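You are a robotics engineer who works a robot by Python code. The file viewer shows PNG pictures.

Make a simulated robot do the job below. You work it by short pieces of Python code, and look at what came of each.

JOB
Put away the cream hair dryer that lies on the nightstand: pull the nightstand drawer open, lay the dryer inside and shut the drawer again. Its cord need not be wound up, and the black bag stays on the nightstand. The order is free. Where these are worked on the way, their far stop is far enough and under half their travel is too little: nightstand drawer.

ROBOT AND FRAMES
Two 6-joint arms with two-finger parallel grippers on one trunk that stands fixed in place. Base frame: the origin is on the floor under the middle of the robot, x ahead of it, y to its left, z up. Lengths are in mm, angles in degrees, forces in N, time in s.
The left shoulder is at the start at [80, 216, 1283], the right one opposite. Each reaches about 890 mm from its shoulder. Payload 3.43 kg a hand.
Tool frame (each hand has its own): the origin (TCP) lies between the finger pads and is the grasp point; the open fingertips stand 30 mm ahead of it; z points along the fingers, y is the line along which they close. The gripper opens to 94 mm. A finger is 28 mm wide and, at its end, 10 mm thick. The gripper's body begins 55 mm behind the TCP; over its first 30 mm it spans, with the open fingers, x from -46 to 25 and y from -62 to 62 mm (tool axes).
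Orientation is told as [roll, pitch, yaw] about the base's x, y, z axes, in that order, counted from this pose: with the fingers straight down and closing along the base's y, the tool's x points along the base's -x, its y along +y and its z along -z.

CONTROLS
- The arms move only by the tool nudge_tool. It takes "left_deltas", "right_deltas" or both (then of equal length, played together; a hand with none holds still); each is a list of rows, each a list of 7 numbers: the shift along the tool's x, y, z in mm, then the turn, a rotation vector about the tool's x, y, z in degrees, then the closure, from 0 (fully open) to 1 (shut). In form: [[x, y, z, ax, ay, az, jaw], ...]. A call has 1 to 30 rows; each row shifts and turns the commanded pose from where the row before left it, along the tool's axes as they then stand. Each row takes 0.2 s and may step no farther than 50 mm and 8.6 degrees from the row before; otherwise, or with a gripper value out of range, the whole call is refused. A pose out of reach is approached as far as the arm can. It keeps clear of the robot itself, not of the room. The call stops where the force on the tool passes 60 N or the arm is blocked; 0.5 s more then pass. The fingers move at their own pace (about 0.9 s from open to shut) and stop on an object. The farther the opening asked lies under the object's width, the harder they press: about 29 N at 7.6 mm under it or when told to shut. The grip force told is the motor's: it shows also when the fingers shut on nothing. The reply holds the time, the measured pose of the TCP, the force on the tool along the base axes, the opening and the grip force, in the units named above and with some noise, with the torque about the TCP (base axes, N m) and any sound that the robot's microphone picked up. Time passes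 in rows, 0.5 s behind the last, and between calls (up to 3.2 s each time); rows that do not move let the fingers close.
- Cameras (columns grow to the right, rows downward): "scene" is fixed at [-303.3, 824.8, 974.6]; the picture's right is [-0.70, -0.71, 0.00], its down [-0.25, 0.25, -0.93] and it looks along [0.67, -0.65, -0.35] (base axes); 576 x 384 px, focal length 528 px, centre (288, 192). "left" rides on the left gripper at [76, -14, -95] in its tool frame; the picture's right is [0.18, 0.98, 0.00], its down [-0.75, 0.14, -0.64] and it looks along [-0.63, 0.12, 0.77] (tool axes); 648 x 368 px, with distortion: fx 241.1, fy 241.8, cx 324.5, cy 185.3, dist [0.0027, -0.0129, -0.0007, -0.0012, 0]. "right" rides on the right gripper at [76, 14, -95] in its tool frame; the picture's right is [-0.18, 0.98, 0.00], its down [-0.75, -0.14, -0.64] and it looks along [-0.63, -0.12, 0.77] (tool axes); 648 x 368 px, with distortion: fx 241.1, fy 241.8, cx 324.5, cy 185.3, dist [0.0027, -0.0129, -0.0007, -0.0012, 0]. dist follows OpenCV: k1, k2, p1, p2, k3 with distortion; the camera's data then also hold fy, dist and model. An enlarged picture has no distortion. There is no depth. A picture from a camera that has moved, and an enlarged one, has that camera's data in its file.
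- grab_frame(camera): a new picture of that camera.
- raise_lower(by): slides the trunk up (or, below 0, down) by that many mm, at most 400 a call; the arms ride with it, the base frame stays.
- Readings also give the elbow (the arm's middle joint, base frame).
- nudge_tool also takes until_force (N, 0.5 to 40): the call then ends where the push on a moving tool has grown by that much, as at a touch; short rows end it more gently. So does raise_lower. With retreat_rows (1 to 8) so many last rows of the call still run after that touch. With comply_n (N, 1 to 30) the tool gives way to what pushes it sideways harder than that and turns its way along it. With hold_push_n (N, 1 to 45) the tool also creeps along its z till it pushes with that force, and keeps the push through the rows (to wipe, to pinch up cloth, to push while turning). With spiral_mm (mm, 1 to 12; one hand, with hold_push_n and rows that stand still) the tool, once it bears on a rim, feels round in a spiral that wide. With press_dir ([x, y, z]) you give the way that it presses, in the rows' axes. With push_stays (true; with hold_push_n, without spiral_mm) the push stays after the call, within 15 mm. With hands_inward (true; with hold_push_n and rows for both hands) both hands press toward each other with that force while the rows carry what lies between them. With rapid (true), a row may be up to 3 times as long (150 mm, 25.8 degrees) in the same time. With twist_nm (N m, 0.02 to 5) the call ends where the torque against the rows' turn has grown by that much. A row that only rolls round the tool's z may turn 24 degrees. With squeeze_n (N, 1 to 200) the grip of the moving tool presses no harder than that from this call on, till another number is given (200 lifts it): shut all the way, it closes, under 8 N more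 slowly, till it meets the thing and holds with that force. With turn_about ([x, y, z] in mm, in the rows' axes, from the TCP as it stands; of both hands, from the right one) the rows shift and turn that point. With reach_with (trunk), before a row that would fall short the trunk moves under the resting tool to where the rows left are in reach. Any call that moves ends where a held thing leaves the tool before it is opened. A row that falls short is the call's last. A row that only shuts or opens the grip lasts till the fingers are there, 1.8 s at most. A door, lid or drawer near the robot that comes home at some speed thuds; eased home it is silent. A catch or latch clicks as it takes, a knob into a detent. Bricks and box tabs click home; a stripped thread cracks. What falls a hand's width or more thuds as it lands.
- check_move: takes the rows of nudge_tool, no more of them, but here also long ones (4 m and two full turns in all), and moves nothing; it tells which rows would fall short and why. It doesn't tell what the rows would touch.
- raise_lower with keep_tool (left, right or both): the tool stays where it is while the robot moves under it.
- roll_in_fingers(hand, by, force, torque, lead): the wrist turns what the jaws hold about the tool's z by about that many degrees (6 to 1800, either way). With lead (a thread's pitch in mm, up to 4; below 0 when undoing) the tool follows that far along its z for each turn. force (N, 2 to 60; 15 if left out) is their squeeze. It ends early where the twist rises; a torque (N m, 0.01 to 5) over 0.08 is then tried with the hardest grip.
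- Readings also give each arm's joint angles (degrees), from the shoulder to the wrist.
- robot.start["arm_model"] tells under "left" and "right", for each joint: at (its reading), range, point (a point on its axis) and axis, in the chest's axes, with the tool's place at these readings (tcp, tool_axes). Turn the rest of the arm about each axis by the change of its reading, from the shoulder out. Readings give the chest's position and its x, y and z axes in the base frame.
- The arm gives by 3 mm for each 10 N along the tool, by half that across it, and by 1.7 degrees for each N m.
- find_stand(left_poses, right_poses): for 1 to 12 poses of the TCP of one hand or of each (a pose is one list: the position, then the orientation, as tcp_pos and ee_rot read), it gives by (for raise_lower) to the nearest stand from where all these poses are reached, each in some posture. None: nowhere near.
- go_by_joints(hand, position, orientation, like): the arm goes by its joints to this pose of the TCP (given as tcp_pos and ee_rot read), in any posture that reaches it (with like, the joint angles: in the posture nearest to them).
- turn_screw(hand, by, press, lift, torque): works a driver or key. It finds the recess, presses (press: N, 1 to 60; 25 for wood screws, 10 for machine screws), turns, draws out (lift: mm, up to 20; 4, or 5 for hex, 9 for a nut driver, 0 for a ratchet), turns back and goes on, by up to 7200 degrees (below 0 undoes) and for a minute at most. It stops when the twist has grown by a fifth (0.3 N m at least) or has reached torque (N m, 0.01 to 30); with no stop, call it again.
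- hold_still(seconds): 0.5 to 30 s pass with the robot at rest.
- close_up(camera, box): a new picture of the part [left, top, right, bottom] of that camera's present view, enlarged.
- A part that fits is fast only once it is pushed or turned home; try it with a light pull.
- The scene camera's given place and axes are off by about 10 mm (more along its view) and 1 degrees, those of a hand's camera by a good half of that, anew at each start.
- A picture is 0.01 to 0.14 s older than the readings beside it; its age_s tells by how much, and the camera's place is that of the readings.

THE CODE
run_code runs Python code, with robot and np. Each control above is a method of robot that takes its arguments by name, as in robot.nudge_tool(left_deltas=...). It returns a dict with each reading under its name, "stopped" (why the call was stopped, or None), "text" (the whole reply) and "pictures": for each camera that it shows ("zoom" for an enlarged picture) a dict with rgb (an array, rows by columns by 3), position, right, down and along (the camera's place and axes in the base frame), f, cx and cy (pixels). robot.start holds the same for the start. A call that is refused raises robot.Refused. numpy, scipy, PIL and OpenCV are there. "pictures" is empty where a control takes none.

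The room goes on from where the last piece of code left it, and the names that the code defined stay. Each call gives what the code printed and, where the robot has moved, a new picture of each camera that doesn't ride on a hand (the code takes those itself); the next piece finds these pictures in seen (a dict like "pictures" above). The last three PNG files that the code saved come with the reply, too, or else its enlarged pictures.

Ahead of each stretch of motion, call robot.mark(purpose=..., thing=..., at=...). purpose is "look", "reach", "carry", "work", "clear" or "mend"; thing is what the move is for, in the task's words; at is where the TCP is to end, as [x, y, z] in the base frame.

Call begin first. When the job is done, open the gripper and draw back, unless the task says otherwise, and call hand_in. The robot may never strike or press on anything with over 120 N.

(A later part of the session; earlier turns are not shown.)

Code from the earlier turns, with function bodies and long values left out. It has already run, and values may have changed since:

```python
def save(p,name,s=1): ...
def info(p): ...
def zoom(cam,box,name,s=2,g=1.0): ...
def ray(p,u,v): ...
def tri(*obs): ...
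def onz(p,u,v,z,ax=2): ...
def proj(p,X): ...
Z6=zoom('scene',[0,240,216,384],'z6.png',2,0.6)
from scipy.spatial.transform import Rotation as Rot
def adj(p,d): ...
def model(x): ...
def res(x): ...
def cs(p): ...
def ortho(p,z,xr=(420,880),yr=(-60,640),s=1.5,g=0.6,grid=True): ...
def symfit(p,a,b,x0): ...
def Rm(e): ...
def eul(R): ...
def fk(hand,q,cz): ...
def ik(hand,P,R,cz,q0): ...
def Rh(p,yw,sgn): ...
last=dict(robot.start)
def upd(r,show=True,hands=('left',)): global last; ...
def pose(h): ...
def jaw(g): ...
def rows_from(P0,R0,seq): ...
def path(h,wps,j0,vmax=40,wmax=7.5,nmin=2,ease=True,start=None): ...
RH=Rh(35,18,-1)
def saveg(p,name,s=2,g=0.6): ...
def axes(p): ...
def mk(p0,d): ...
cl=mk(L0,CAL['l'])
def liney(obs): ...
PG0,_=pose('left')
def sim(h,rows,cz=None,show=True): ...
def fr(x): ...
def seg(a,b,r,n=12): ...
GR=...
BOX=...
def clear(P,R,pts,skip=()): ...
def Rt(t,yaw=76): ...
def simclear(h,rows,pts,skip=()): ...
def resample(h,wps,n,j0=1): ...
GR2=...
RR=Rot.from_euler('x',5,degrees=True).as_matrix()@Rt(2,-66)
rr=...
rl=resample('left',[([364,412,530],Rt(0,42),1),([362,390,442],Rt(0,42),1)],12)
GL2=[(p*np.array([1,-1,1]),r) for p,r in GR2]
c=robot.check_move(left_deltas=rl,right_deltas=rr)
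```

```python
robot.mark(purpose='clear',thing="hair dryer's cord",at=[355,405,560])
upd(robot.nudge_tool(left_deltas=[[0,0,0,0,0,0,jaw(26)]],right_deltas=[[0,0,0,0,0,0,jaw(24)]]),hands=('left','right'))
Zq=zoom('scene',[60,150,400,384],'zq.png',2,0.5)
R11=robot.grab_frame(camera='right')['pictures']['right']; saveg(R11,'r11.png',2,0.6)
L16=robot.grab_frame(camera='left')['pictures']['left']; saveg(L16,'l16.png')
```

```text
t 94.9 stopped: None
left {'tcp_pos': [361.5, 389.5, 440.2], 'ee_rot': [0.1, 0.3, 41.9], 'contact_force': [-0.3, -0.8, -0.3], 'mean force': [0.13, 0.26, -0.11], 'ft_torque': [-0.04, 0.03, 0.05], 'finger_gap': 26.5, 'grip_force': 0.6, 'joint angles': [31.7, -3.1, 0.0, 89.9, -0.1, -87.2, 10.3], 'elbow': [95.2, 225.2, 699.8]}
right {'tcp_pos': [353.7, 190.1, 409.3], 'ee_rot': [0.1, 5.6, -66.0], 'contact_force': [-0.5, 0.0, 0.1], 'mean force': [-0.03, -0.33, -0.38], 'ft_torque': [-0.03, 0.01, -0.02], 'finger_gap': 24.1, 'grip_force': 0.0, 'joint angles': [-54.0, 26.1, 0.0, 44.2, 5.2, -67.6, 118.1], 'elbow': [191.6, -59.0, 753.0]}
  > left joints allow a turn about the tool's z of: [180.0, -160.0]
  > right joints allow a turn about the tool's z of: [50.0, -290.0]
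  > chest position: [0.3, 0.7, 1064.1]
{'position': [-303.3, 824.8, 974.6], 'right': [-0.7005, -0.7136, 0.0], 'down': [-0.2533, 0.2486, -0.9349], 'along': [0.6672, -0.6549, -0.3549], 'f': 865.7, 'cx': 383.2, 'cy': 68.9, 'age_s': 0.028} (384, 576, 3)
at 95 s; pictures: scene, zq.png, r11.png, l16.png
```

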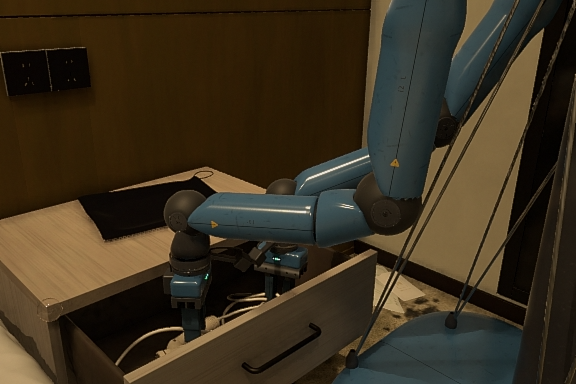

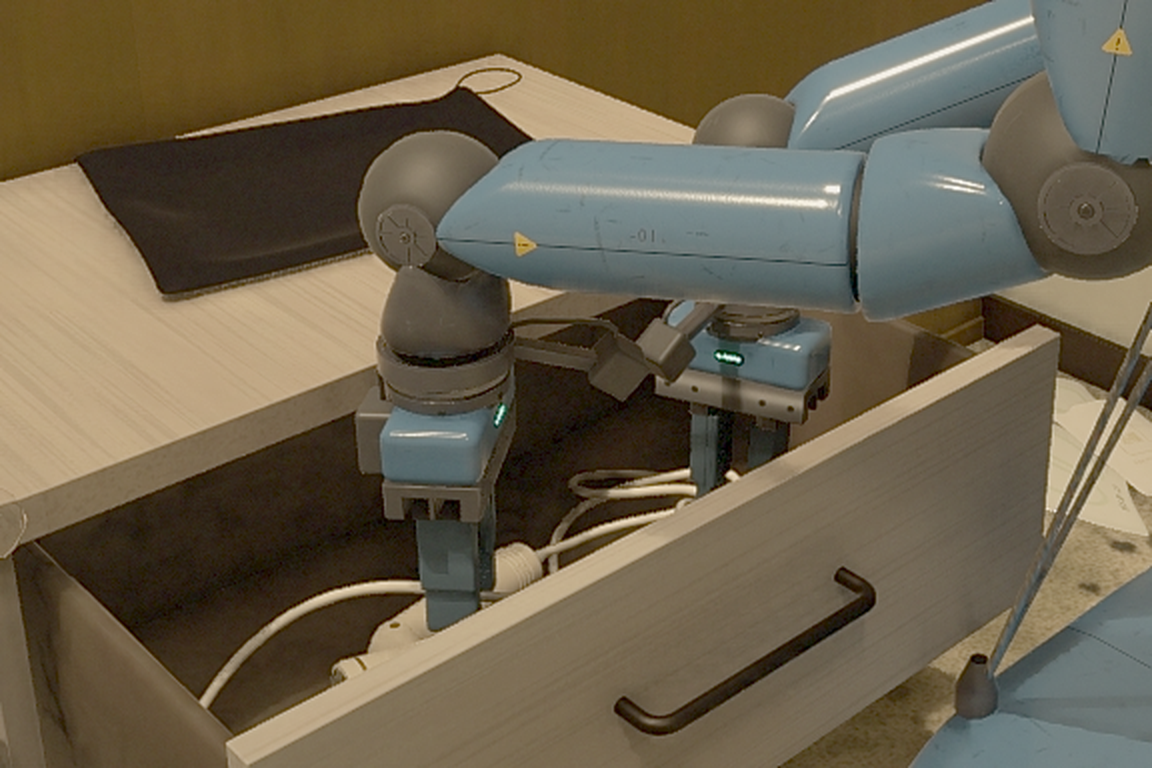

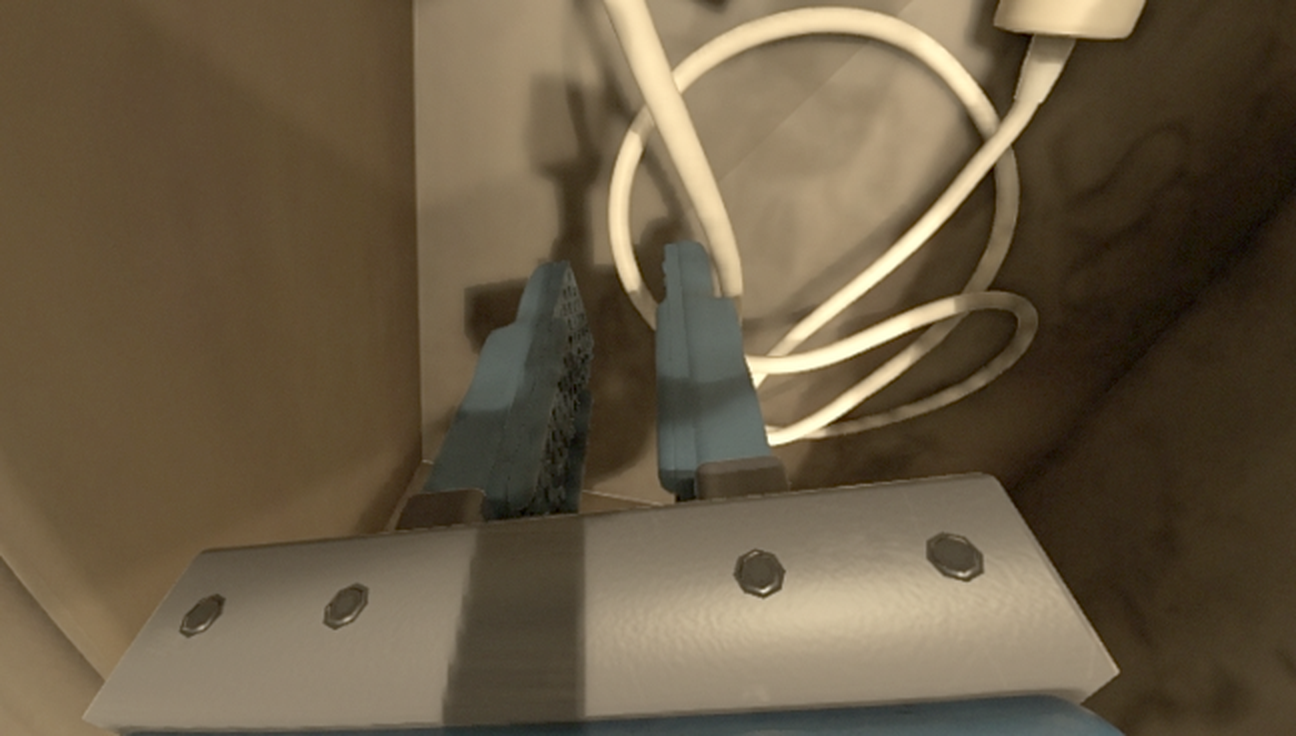

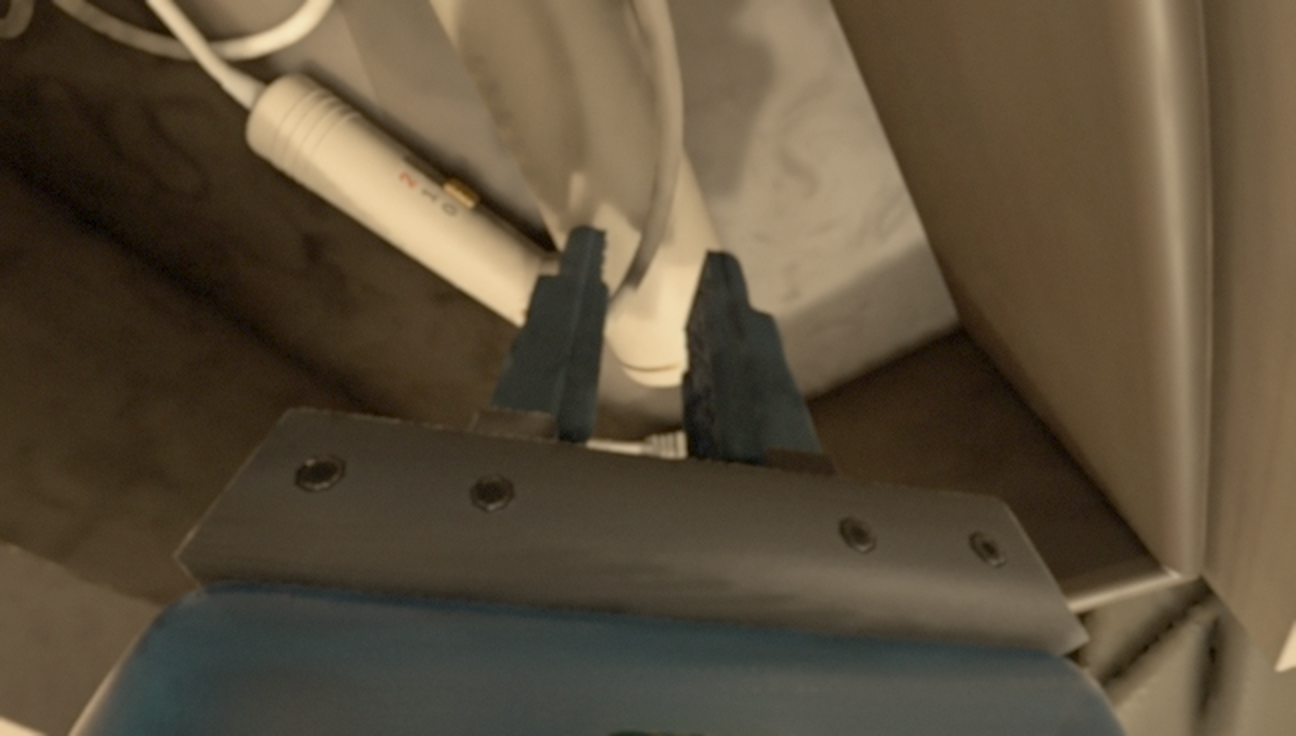

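```python
robot.mark(purpose='clear',thing="hair dryer's cord",at=[295,435,583])
upd(robot.raise_lower(by=54),hands=('left','right'))
P,R=pose('left'); Pr,Rr=pose('right')
PH=PG0-[228,0,0]
wl1=[(P+[-5,8,55],R,jaw(26)),([295,435,583],Rh(70,16,-1),jaw(26))]
wl2=[([184,425,513],Rh(52,22,-1),jaw(26)),(PH-22*RH[:,2]+[0,6,0],Rh(37,21,-1),jaw(26))]
rr=resample('right',[(Pr+[3,-8,95],Rr,jaw(24)),([400,60,620],Rt(-4,-45),0)],18,j0=jaw(24))
rl=resample('left',wl1+wl2,18,j0=jaw(26))
sim('left',rl)
GL3=[(np.array([x,y,z],float),0) for x in(-14,14) for y,z in((-23,30),(23,30),(-30,0),(30,0),(-30,-55),(30,-55))]+GL2[32:]
BOX['bar']=([205,215,407],[215,385,418])
simclear('left',rl,GL3); simclear('right',rr,GR2)
print(np.linalg.norm(np.array(rl)[:,:3],axis=1).max(),np.linalg.norm(np.array(rl)[:,3:6],axis=1).max())
c=robot.check_move(left_deltas=rl,right_deltas=rr); print(c['text'])
Zq=zoom('scene',[60,150,400,384],'zq.png',2,0.5)
R11=robot.grab_frame(camera='right')['pictures']['right']; saveg(R11,'r11.png',2,0.6)
L16=robot.grab_frame(camera='left')['pictures']['left']; saveg(L16,'l16.png')
```

```text
t 96.1 stopped: None
left {'tcp_pos': [362.7, 391.6, 493.6], 'ee_rot': [0.2, 0.3, 42.0], 'contact_force': [-0.1, -0.1, 0.4], 'ft_torque': [0.0, 0.01, 0.0], 'finger_gap': 26.5, 'grip_force': 0.2, 'joint angles': [31.7, -3.0, 0.0, 89.9, -0.1, -87.1, 10.3], 'elbow': [95.2, 225.5, 754.7]}
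right {'tcp_pos': [353.5, 190.1, 462.2], 'ee_rot': [0.1, 5.6, -66.0], 'contact_force': [0.2, 0.0, 0.5], 'ft_torque': [0.02, 0.01, 0.03], 'finger_gap': 24.2, 'grip_force': 0.1, 'joint angles': [-54.0, 26.1, 0.0, 44.2, 5.2, -67.5, 118.0], 'elbow': [191.9, -60.0, 805.9]}
  > chest position: [-0.1, -0.5, 1117.2]
1 [362. 393. 505.] [ 32.  -3.   0.  92.  -0. -89.  10.] 0.0 elb [ 95. 225. 754.] wr [363. 393. 710.]
2 [361. 396. 529.] [ 33.  -3.   0.  96.  -0. -93.   9.] 0.0 elb [ 93. 224. 753.] wr [362. 396. 734.]
3 [358. 400. 549.] [ 34.  -4.   0. 100.   0. -97.   9.] 0.0 elb [ 92. 224. 753.] wr [358. 401. 754.]
4 [352. 406. 559.] [ 37.  -3.   0. 102.   4. -99.  12.] 0.0 elb [ 92. 225. 753.] wr [346. 419. 763.]
5 [346. 413. 567.] [  41.   -4.    0.  103.    8. -101.   16.] 0.0 elb [ 91. 225. 753.] wr [330. 437. 770.]
6 [337. 420. 573.] [  46.   -4.    0.  104.   12. -102.   19.] 0.0 elb [ 89. 225. 753.] wr [312. 454. 774.]
7 [327. 426. 578.] [  50.   -4.    0.  105.   16. -103.   23.] 0.0 elb [ 87. 224. 753.] wr [291. 469. 775.]
8 [316. 432. 581.] [  55.   -5.    0.  105.   20. -103.   26.] 0.0 elb [ 83. 220. 753.] wr [267. 481. 774.]
9 [302. 435. 583.] [  59.   -6.    0.  106.   24. -103.   29.] 0.0 elb [ 79. 214. 753.] wr [241. 489. 771.]
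10 [285. 435. 581.] [  65.   -8.    0.  106.   28. -104.   27.] 0.0 elb [ 75. 205. 753.] wr [211. 494. 763.]
11 [253. 433. 568.] [  73.  -10.    0.  104.   31. -104.   17.] 0.0 elb [ 73. 192. 754.] wr [165. 498. 742.]
12 [216. 431. 547.] [  83.  -11.    0.  100.   33. -105.    6.] 0.0 elb [ 76. 186. 754.] wr [116. 500. 713.]
13 [189. 427. 524.] [  90.  -10.    0.   93.   34. -106.   -5.] 0.0 elb [ 80. 191. 754.] wr [ 78. 502. 679.]
14 [183. 421. 503.] [  94.   -9.    0.   86.   36. -104.  -12.] 0.0 elb [ 81. 196. 754.] wr [ 60. 497. 648.]
15 [180. 403. 480.] [  97.   -9.    0.   80.   38. -102.  -19.] 0.0 elb [ 83. 192. 754.] wr [ 46. 478. 615.]
16 [179. 380. 459.] [ 101.  -10.    0.   75.   39. -100.  -26.] 0.0 elb [ 85. 188. 754.] wr [ 35. 455. 585.]
17 [179. 362. 444.] [103. -10.   0.  70.  40. -99. -31.] 0.0 elb [ 86. 187. 754.] wr [ 29. 436. 562.]
18 [179. 353. 436.] [104. -10.   0.  68.  40. -98. -34.] 0.0 elb [ 87. 187. 754.] wr [ 26. 426. 551.]
[('top', 45), ('top', 56), ('top', 64), ('top', 68), ('panel', 74), ('panel', 73), ('panel', 71), ('panel', 68), ('panel', 62), ('panel', 53), ('panel', 37), ('panel', 29), ('panel', 22), ('panel', 16), ('panel', 17), ('bar', 16), ('bar', 15), ('bar', 17)]
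[('top', 24), ('top', 26), ('top', 35), ('top', 48), ('top', 62), ('top', 67), ('top', 66), ('top', 66), ('top', 66), ('top', 66), ('top', 67), ('top', 69), ('top', 70), ('top', 71), ('top', 73), ('top', 73), ('top', 74), ('top', 73)]
42.06714965552756 7.868700604831967
every row is in reach
{'position': [-303.3, 824.8, 974.6], 'right': [-0.7005, -0.7136, 0.0], 'down': [-0.2533, 0.2486, -0.9349], 'along': [0.6672, -0.6549, -0.3549], 'f': 865.7, 'cx': 383.2, 'cy': 68.9, 'age_s': 0.05} (384, 576, 3)
at 96 s; pictures: scene, zq.png, r11.png, l16.png
```

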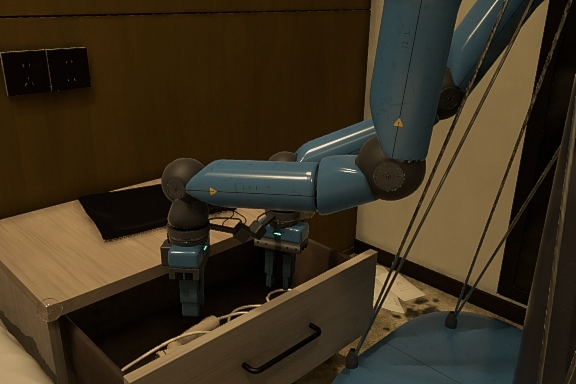

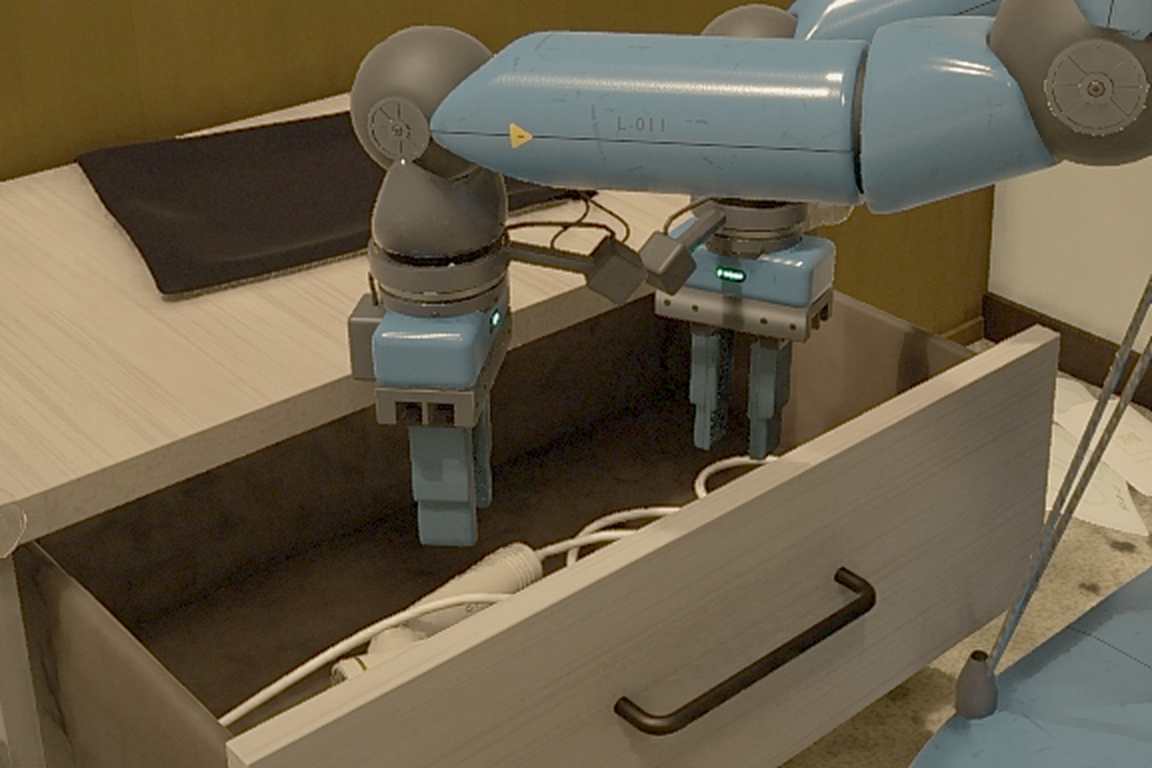

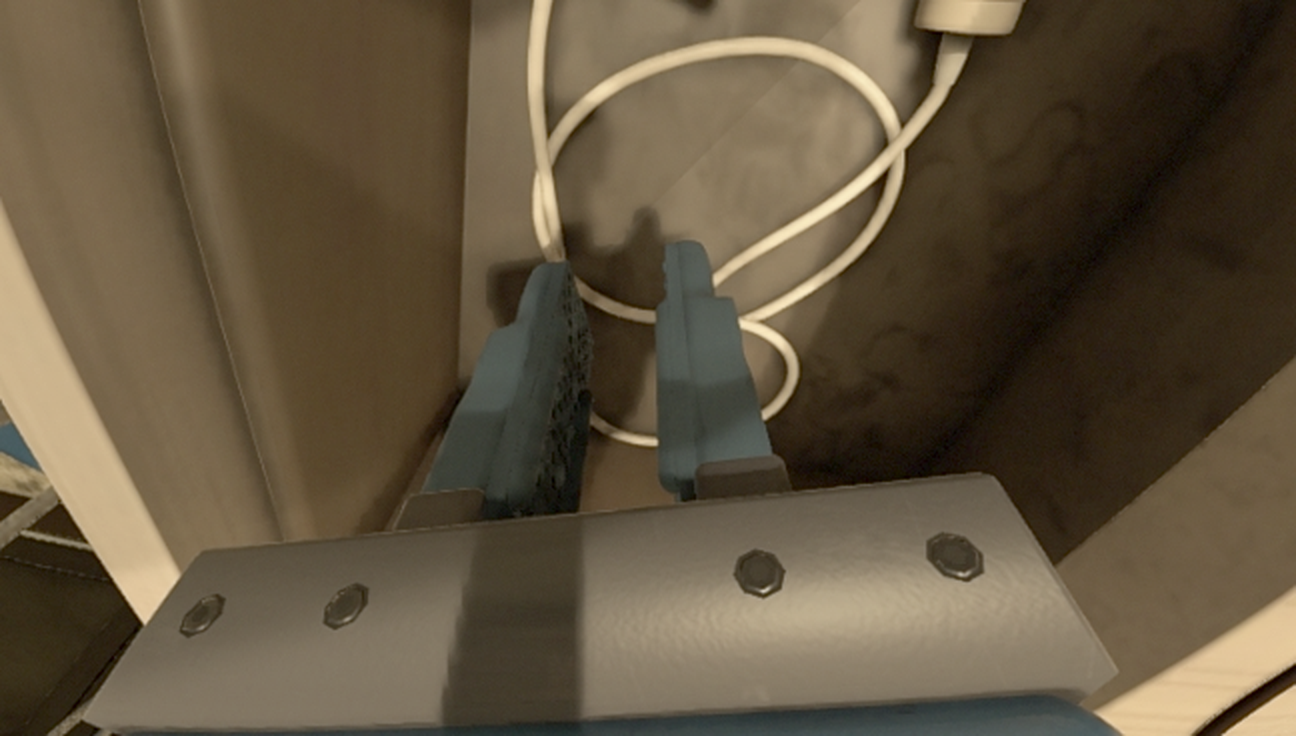

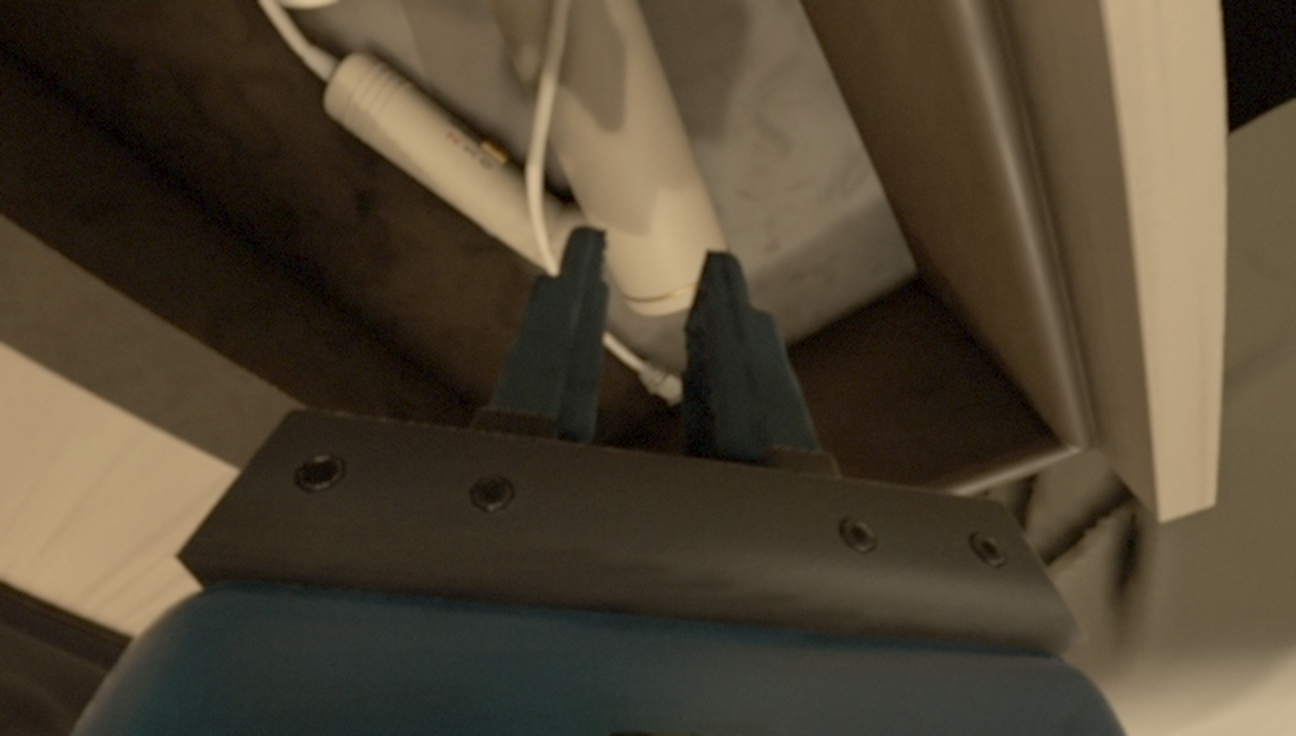

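```python
robot.mark(purpose='reach',thing='nightstand drawer',at=PH.tolist())
rr=resample('right',[(Pr+[3,-8,95],Rr,jaw(24)),([400,60,620],Rt(-4,-45),0)],21,j0=jaw(24))
rl=resample('left',wl1+wl2,21,j0=jaw(26))
upd(robot.nudge_tool(left_deltas=rl,right_deltas=rr,squeeze_n=200),hands=('left','right'))
Zq=zoom('scene',[60,150,400,384],'zq.png',2,0.5)
R11=robot.grab_frame(camera='right')['pictures']['right']; saveg(R11,'r11.png',2,0.6)
L17=robot.grab_frame(camera='left')['pictures']['left']; saveg(L17,'l17.png')
print(proj(cl(L17),[[210,y,412.8] for y in (280,300,335,365)])*2)
```

```text
t 100.9 stopped: None
left {'tcp_pos': [178.1, 352.0, 436.1], 'ee_rot': [-55.1, 12.5, 72.7], 'contact_force': [-0.1, -0.3, -0.3], 'ft_torque': [0.01, -0.01, -0.02], 'finger_gap': 26.5, 'grip_force': 0.0, 'joint angles': [104.6, -10.3, 0.0, 67.4, 39.6, -98.5, -34.7], 'elbow': [87.8, 188.7, 757.5]}
right {'tcp_pos': [401.4, 61.6, 618.4], 'ee_rot': [2.9, -2.7, -44.9], 'contact_force': [0.6, -0.2, -0.6], 'ft_torque': [-0.02, -0.04, 0.0], 'finger_gap': 92.0, 'grip_force': 0.0, 'joint angles': [-41.9, 9.7, 0.0, 97.3, -2.6, -103.9, 86.0], 'elbow': [153.5, -152.2, 765.5]}
  > left joints allow a turn about the tool's z of: [130.0, -200.0]
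  > right joints allow a turn about the tool's z of: [80.0, -250.0]
  > chest position: [-0.4, -0.7, 1117.3]
{'position': [-303.3, 824.8, 974.6], 'right': [-0.7005, -0.7136, 0.0], 'down': [-0.2533, 0.2486, -0.9349], 'along': [0.6672, -0.6549, -0.3549], 'f': 865.7, 'cx': 383.2, 'cy': 68.9, 'age_s': 0.045} (384, 576, 3)
[[682.72  70.14]
 [669.41 147.05]
 [648.71 266.44]
 [633.2  355.61]]
at 101 s; pictures: scene, zq.png, r11.png, l17.png
```

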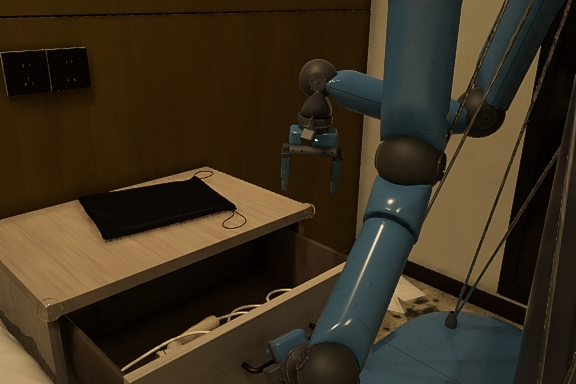

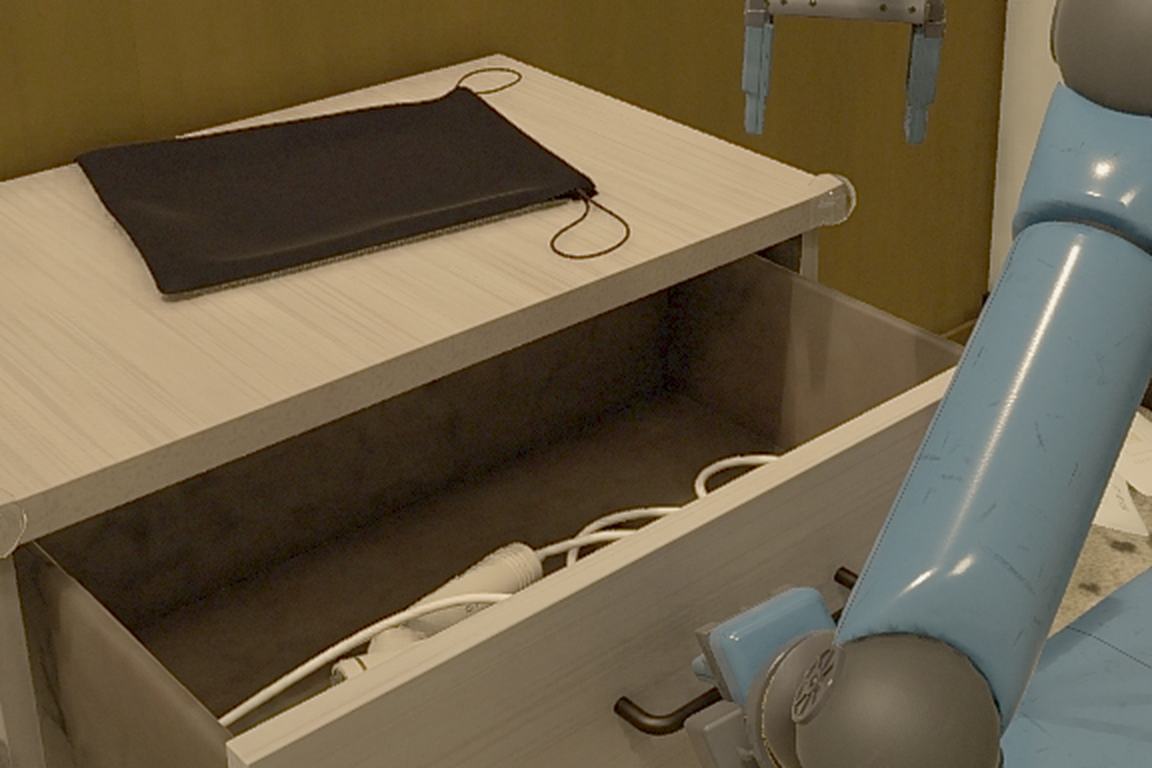

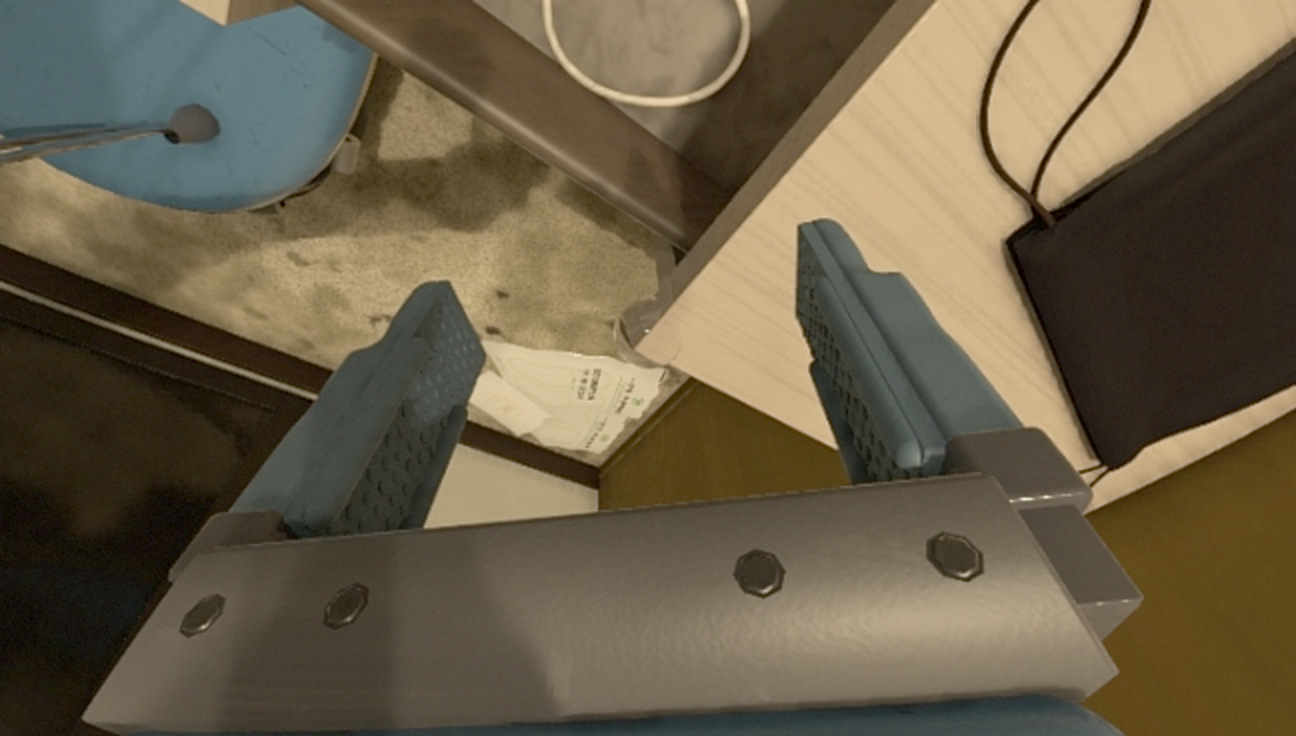

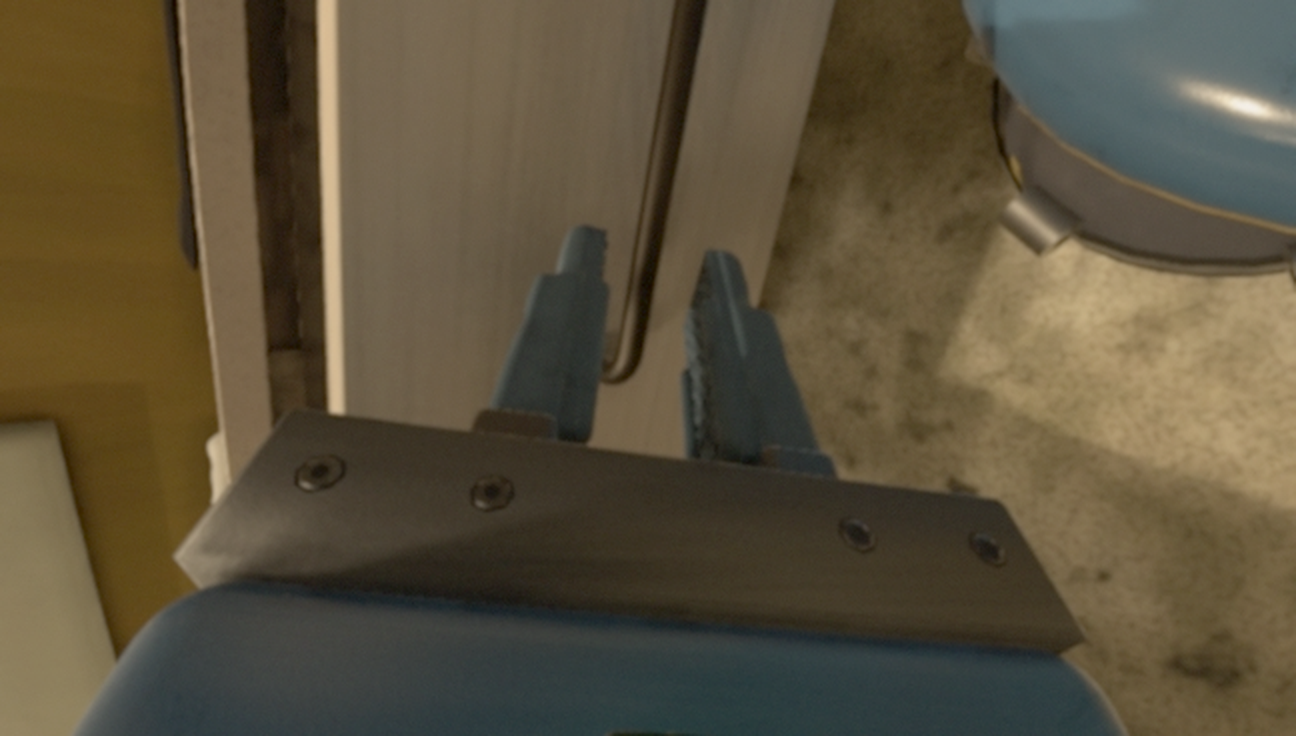

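```python
robot.mark(purpose='reach',thing='nightstand drawer',at=PH.tolist())
r=upd(robot.nudge_tool(left_deltas=path('left',[(PH-[1,0,0],RH,jaw(24))],jaw(26),vmax=7)))
r=upd(robot.nudge_tool(left_deltas=[[0,0,0,0,0,0,1]]))
if 8<r['left_finger_gap']<12:
    robot.mark(purpose='work',thing='nightstand drawer',at=PG0.tolist())
    P,R=pose('left')
    r=upd(robot.nudge_tool(left_deltas=path('left',[(np.array([PG0[0]-22,P[1],P[2]]),R,1)],1,vmax=14),comply_n=8))
    if r['stopped'] is None and abs(r['left_contact_force'][0])<10:
        P,R=pose('left')
        r=upd(robot.nudge_tool(left_deltas=path('left',[(np.array([PG0[0]+6,P[1],P[2]]),R,1)],1,vmax=3,ease=False),until_force=7))
Zq=zoom('scene',[0,140,330,384],'zq.png',2,0.6)
L18=robot.grab_frame(camera='left')['pictures']['left']; saveg(L18,'l18.png')
```

```text
t 102.5 stopped: None
left {'tcp_pos': [194.2, 340.4, 423.0], 'ee_rot': [-56.4, 10.2, 75.0], 'contact_force': [0.5, 0.0, 0.3], 'ft_torque': [-0.01, -0.01, 0.02], 'finger_gap': 23.3, 'grip_force': 0.1, 'joint angles': [103.5, -11.8, 0.0, 64.9, 43.4, -93.4, -36.9], 'elbow': [88.8, 180.3, 754.9]}
  > left joints allow a turn about the tool's z of: [130.0, -210.0]
  > chest position: [-0.4, -0.7, 1117.3]
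t 103.5 stopped: None
left {'tcp_pos': [194.4, 340.4, 423.0], 'ee_rot': [-56.5, 10.4, 75.1], 'contact_force': [1.7, -0.3, 0.8], 'mean force': [0.56, -0.17, 0.31], 'ft_torque': [-0.07, 0.0, 0.04], 'finger_gap': 9.8, 'grip_force': 29.2, 'joint angles': [103.5, -11.8, 0.0, 64.8, 43.4, -93.5, -36.8], 'elbow': [88.8, 180.3, 754.9]}
  > left joints allow a turn about the tool's z of: [130.0, -210.0]
  > chest position: [-0.3, -0.8, 1117.3]
t 107.3 stopped: None
left {'tcp_pos': [401.6, 339.3, 423.1], 'ee_rot': [-56.4, 10.3, 75.4], 'contact_force': [-1.6, -0.8, 0.7], 'ft_torque': [-0.07, 0.06, 0.12], 'finger_gap': 9.8, 'grip_force': 29.0, 'joint angles': [49.3, -3.6, 0.0, 57.1, 71.0, -56.9, -12.7], 'elbow': [90.5, 226.2, 752.7]}
  > left joints allow a turn about the tool's z of: [160.0, -180.0]
  > chest position: [-0.5, -0.9, 1117.2]
t 109.8 stopped: stopped in row 10 (left hand): the force on the tool changed by as much as was asked; the commanded pose now lies on the row's line, as far along as the tool got
left {'tcp_pos': [422.1, 340.7, 422.9], 'ee_rot': [-56.3, 10.5, 75.1], 'contact_force': [-1.9, 0.3, 0.8], 'ft_torque': [-0.08, 0.06, -0.09], 'finger_gap': 9.8, 'grip_force': 28.8, 'joint angles': [45.8, -1.2, 0.0, 54.5, 72.4, -54.3, -11.7], 'elbow': [99.6, 236.4, 755.3]}
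  > left joints allow a turn about the tool's z of: [160.0, -180.0]
  > chest position: [-0.6, -0.9, 1117.2]
  > heard: thud
  > stopped in row 10 (left hand): the force on the tool changed by as much as was asked; the commanded pose now lies on the row's line, as far along as the tool got
{'position': [-303.3, 824.8, 974.6], 'right': [-0.7005, -0.7136, 0.0], 'down': [-0.2533, 0.2486, -0.9349], 'along': [0.6672, -0.6549, -0.3549], 'f': 830.2, 'cx': 453.2, 'cy': 81.8, 'age_s': 0.031} (384, 576, 3)
at 110 s; pictures: scene, zq.png, l18.png
```

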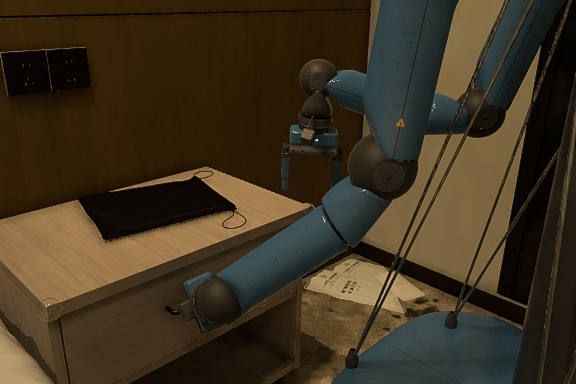

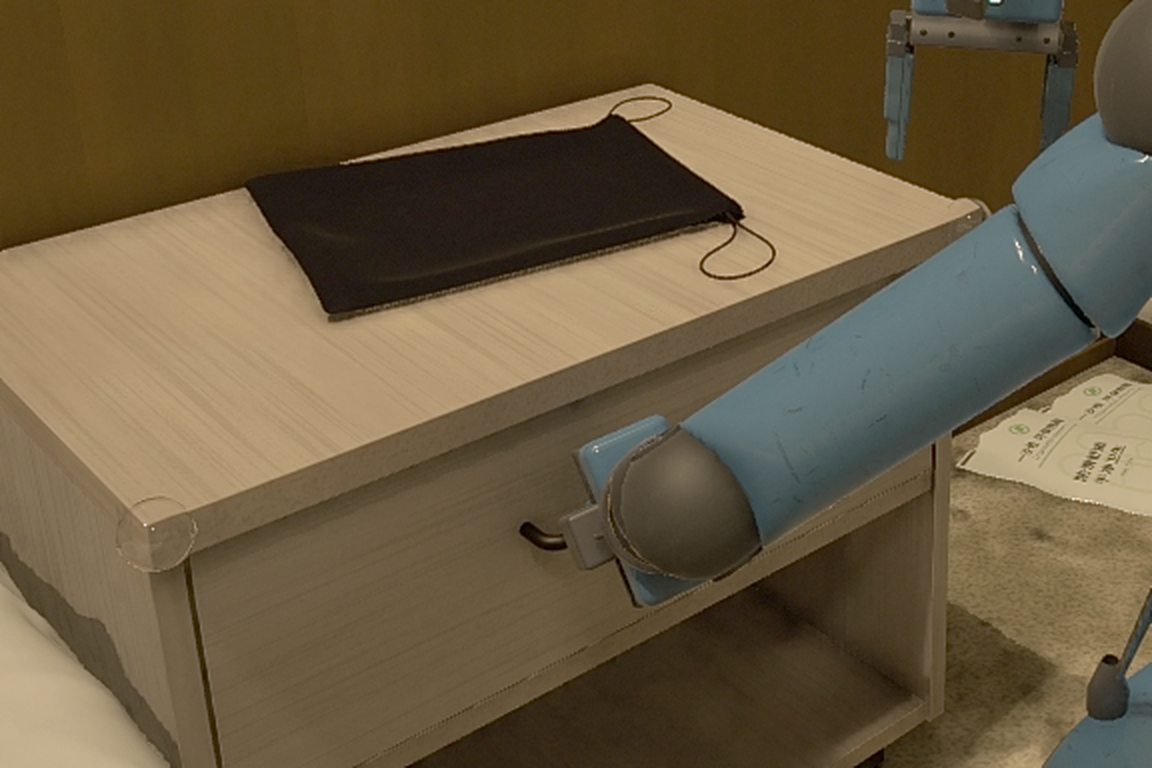

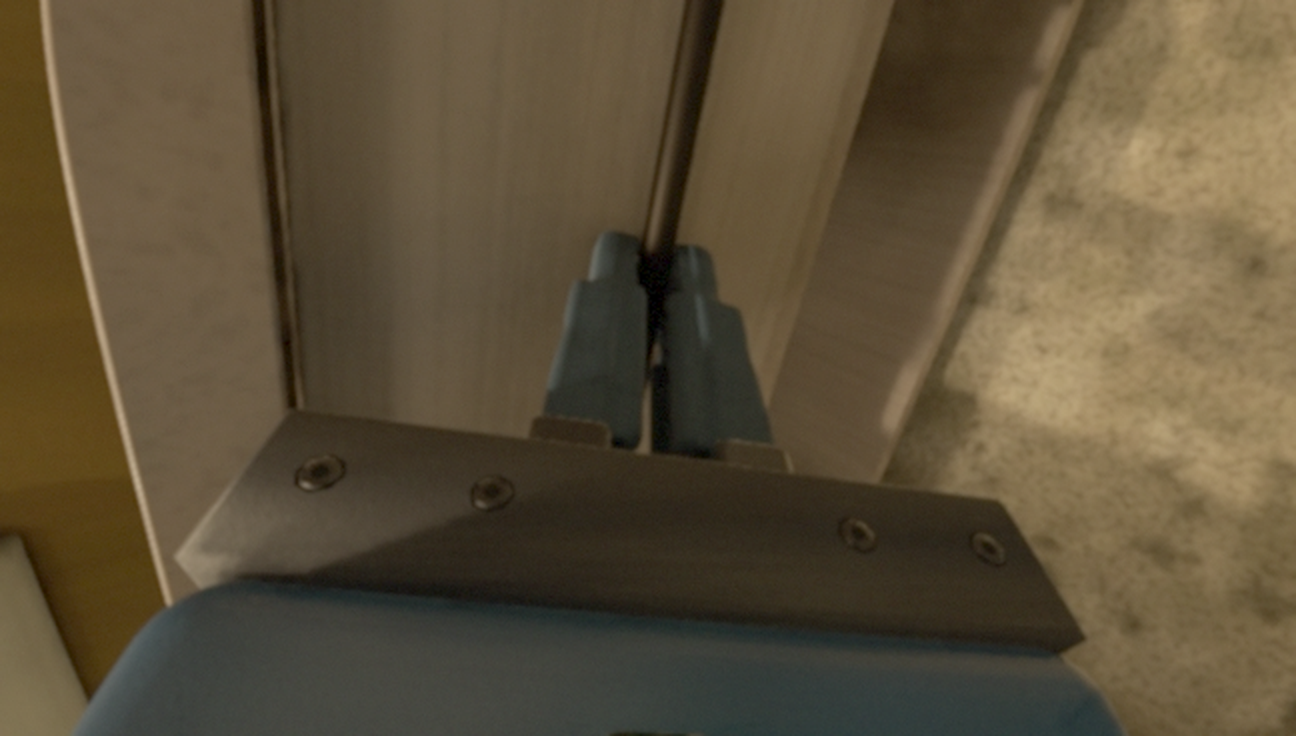

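```python
P,R=pose('left')
PE=P-130*R[:,2]+[0,0,25]
robot.mark(purpose='clear',thing='nightstand drawer',at=PE.tolist())
rows=path('left',[(P-35*R[:,2],R,jaw(22)),(P-85*R[:,2]+[0,0,8],R,0),(PE,R,0)],jaw(22),vmax=20)
c=robot.check_move(left_deltas=rows); print(c['text'])
if 'every row' in c['text']:
    upd(robot.nudge_tool(left_deltas=[[0,0,0,0,0,0,jaw(22)]]))
    upd(robot.nudge_tool(left_deltas=rows),hands=('left','right'))
Z6b=zoom('scene',[0,240,216,384],'z6b.png',2,0.6)
Z0b=zoom('scene',[0,140,330,384],'z0b.png',2,0.6)
def cen(p):
    a=np.asarray(p['rgb']).astype(float).mean(2)[165:210,430:490]; m=a<0.55*np.median(a); y,x=np.nonzero(m); return x.mean(),y.mean(),x.min(),y.min()
print(cen(Z6),cen(Z6b))
L19=robot.grab_frame(camera='left')['pictures']['left']; saveg(L19,'l19.png')
```

```text
left hand would fall short: row 8, 9 (row 8: the arm would meet the robot's body; short by 15.0 mm and 0.0 degrees; the last pose is in reach with the trunk moved by 50.0 mm; with reach_with the robot looks for a place from which the rows are in reach)
{'position': [-303.3, 824.8, 974.6], 'right': [-0.7005, -0.7136, 0.0], 'down': [-0.2533, 0.2486, -0.9349], 'along': [0.6672, -0.6549, -0.3549], 'f': 1406.7, 'cx': 768.0, 'cy': -128.0, 'age_s': 0.031} (384, 576, 3)
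{'position': [-303.3, 824.8, 974.6], 'right': [-0.7005, -0.7136, 0.0], 'down': [-0.2533, 0.2486, -0.9349], 'along': [0.6672, -0.6549, -0.3549], 'f': 830.2, 'cx': 453.2, 'cy': 81.8, 'age_s': 0.031} (384, 576, 3)
(np.float64(34.15538461538461), np.float64(23.673846153846153), np.int64(10), np.int64(10)) (np.float64(27.60248447204969), np.float64(23.60248447204969), np.int64(10), np.int64(10))
at 110 s; pictures: scene, z6b.png, z0b.png, l19.png
```

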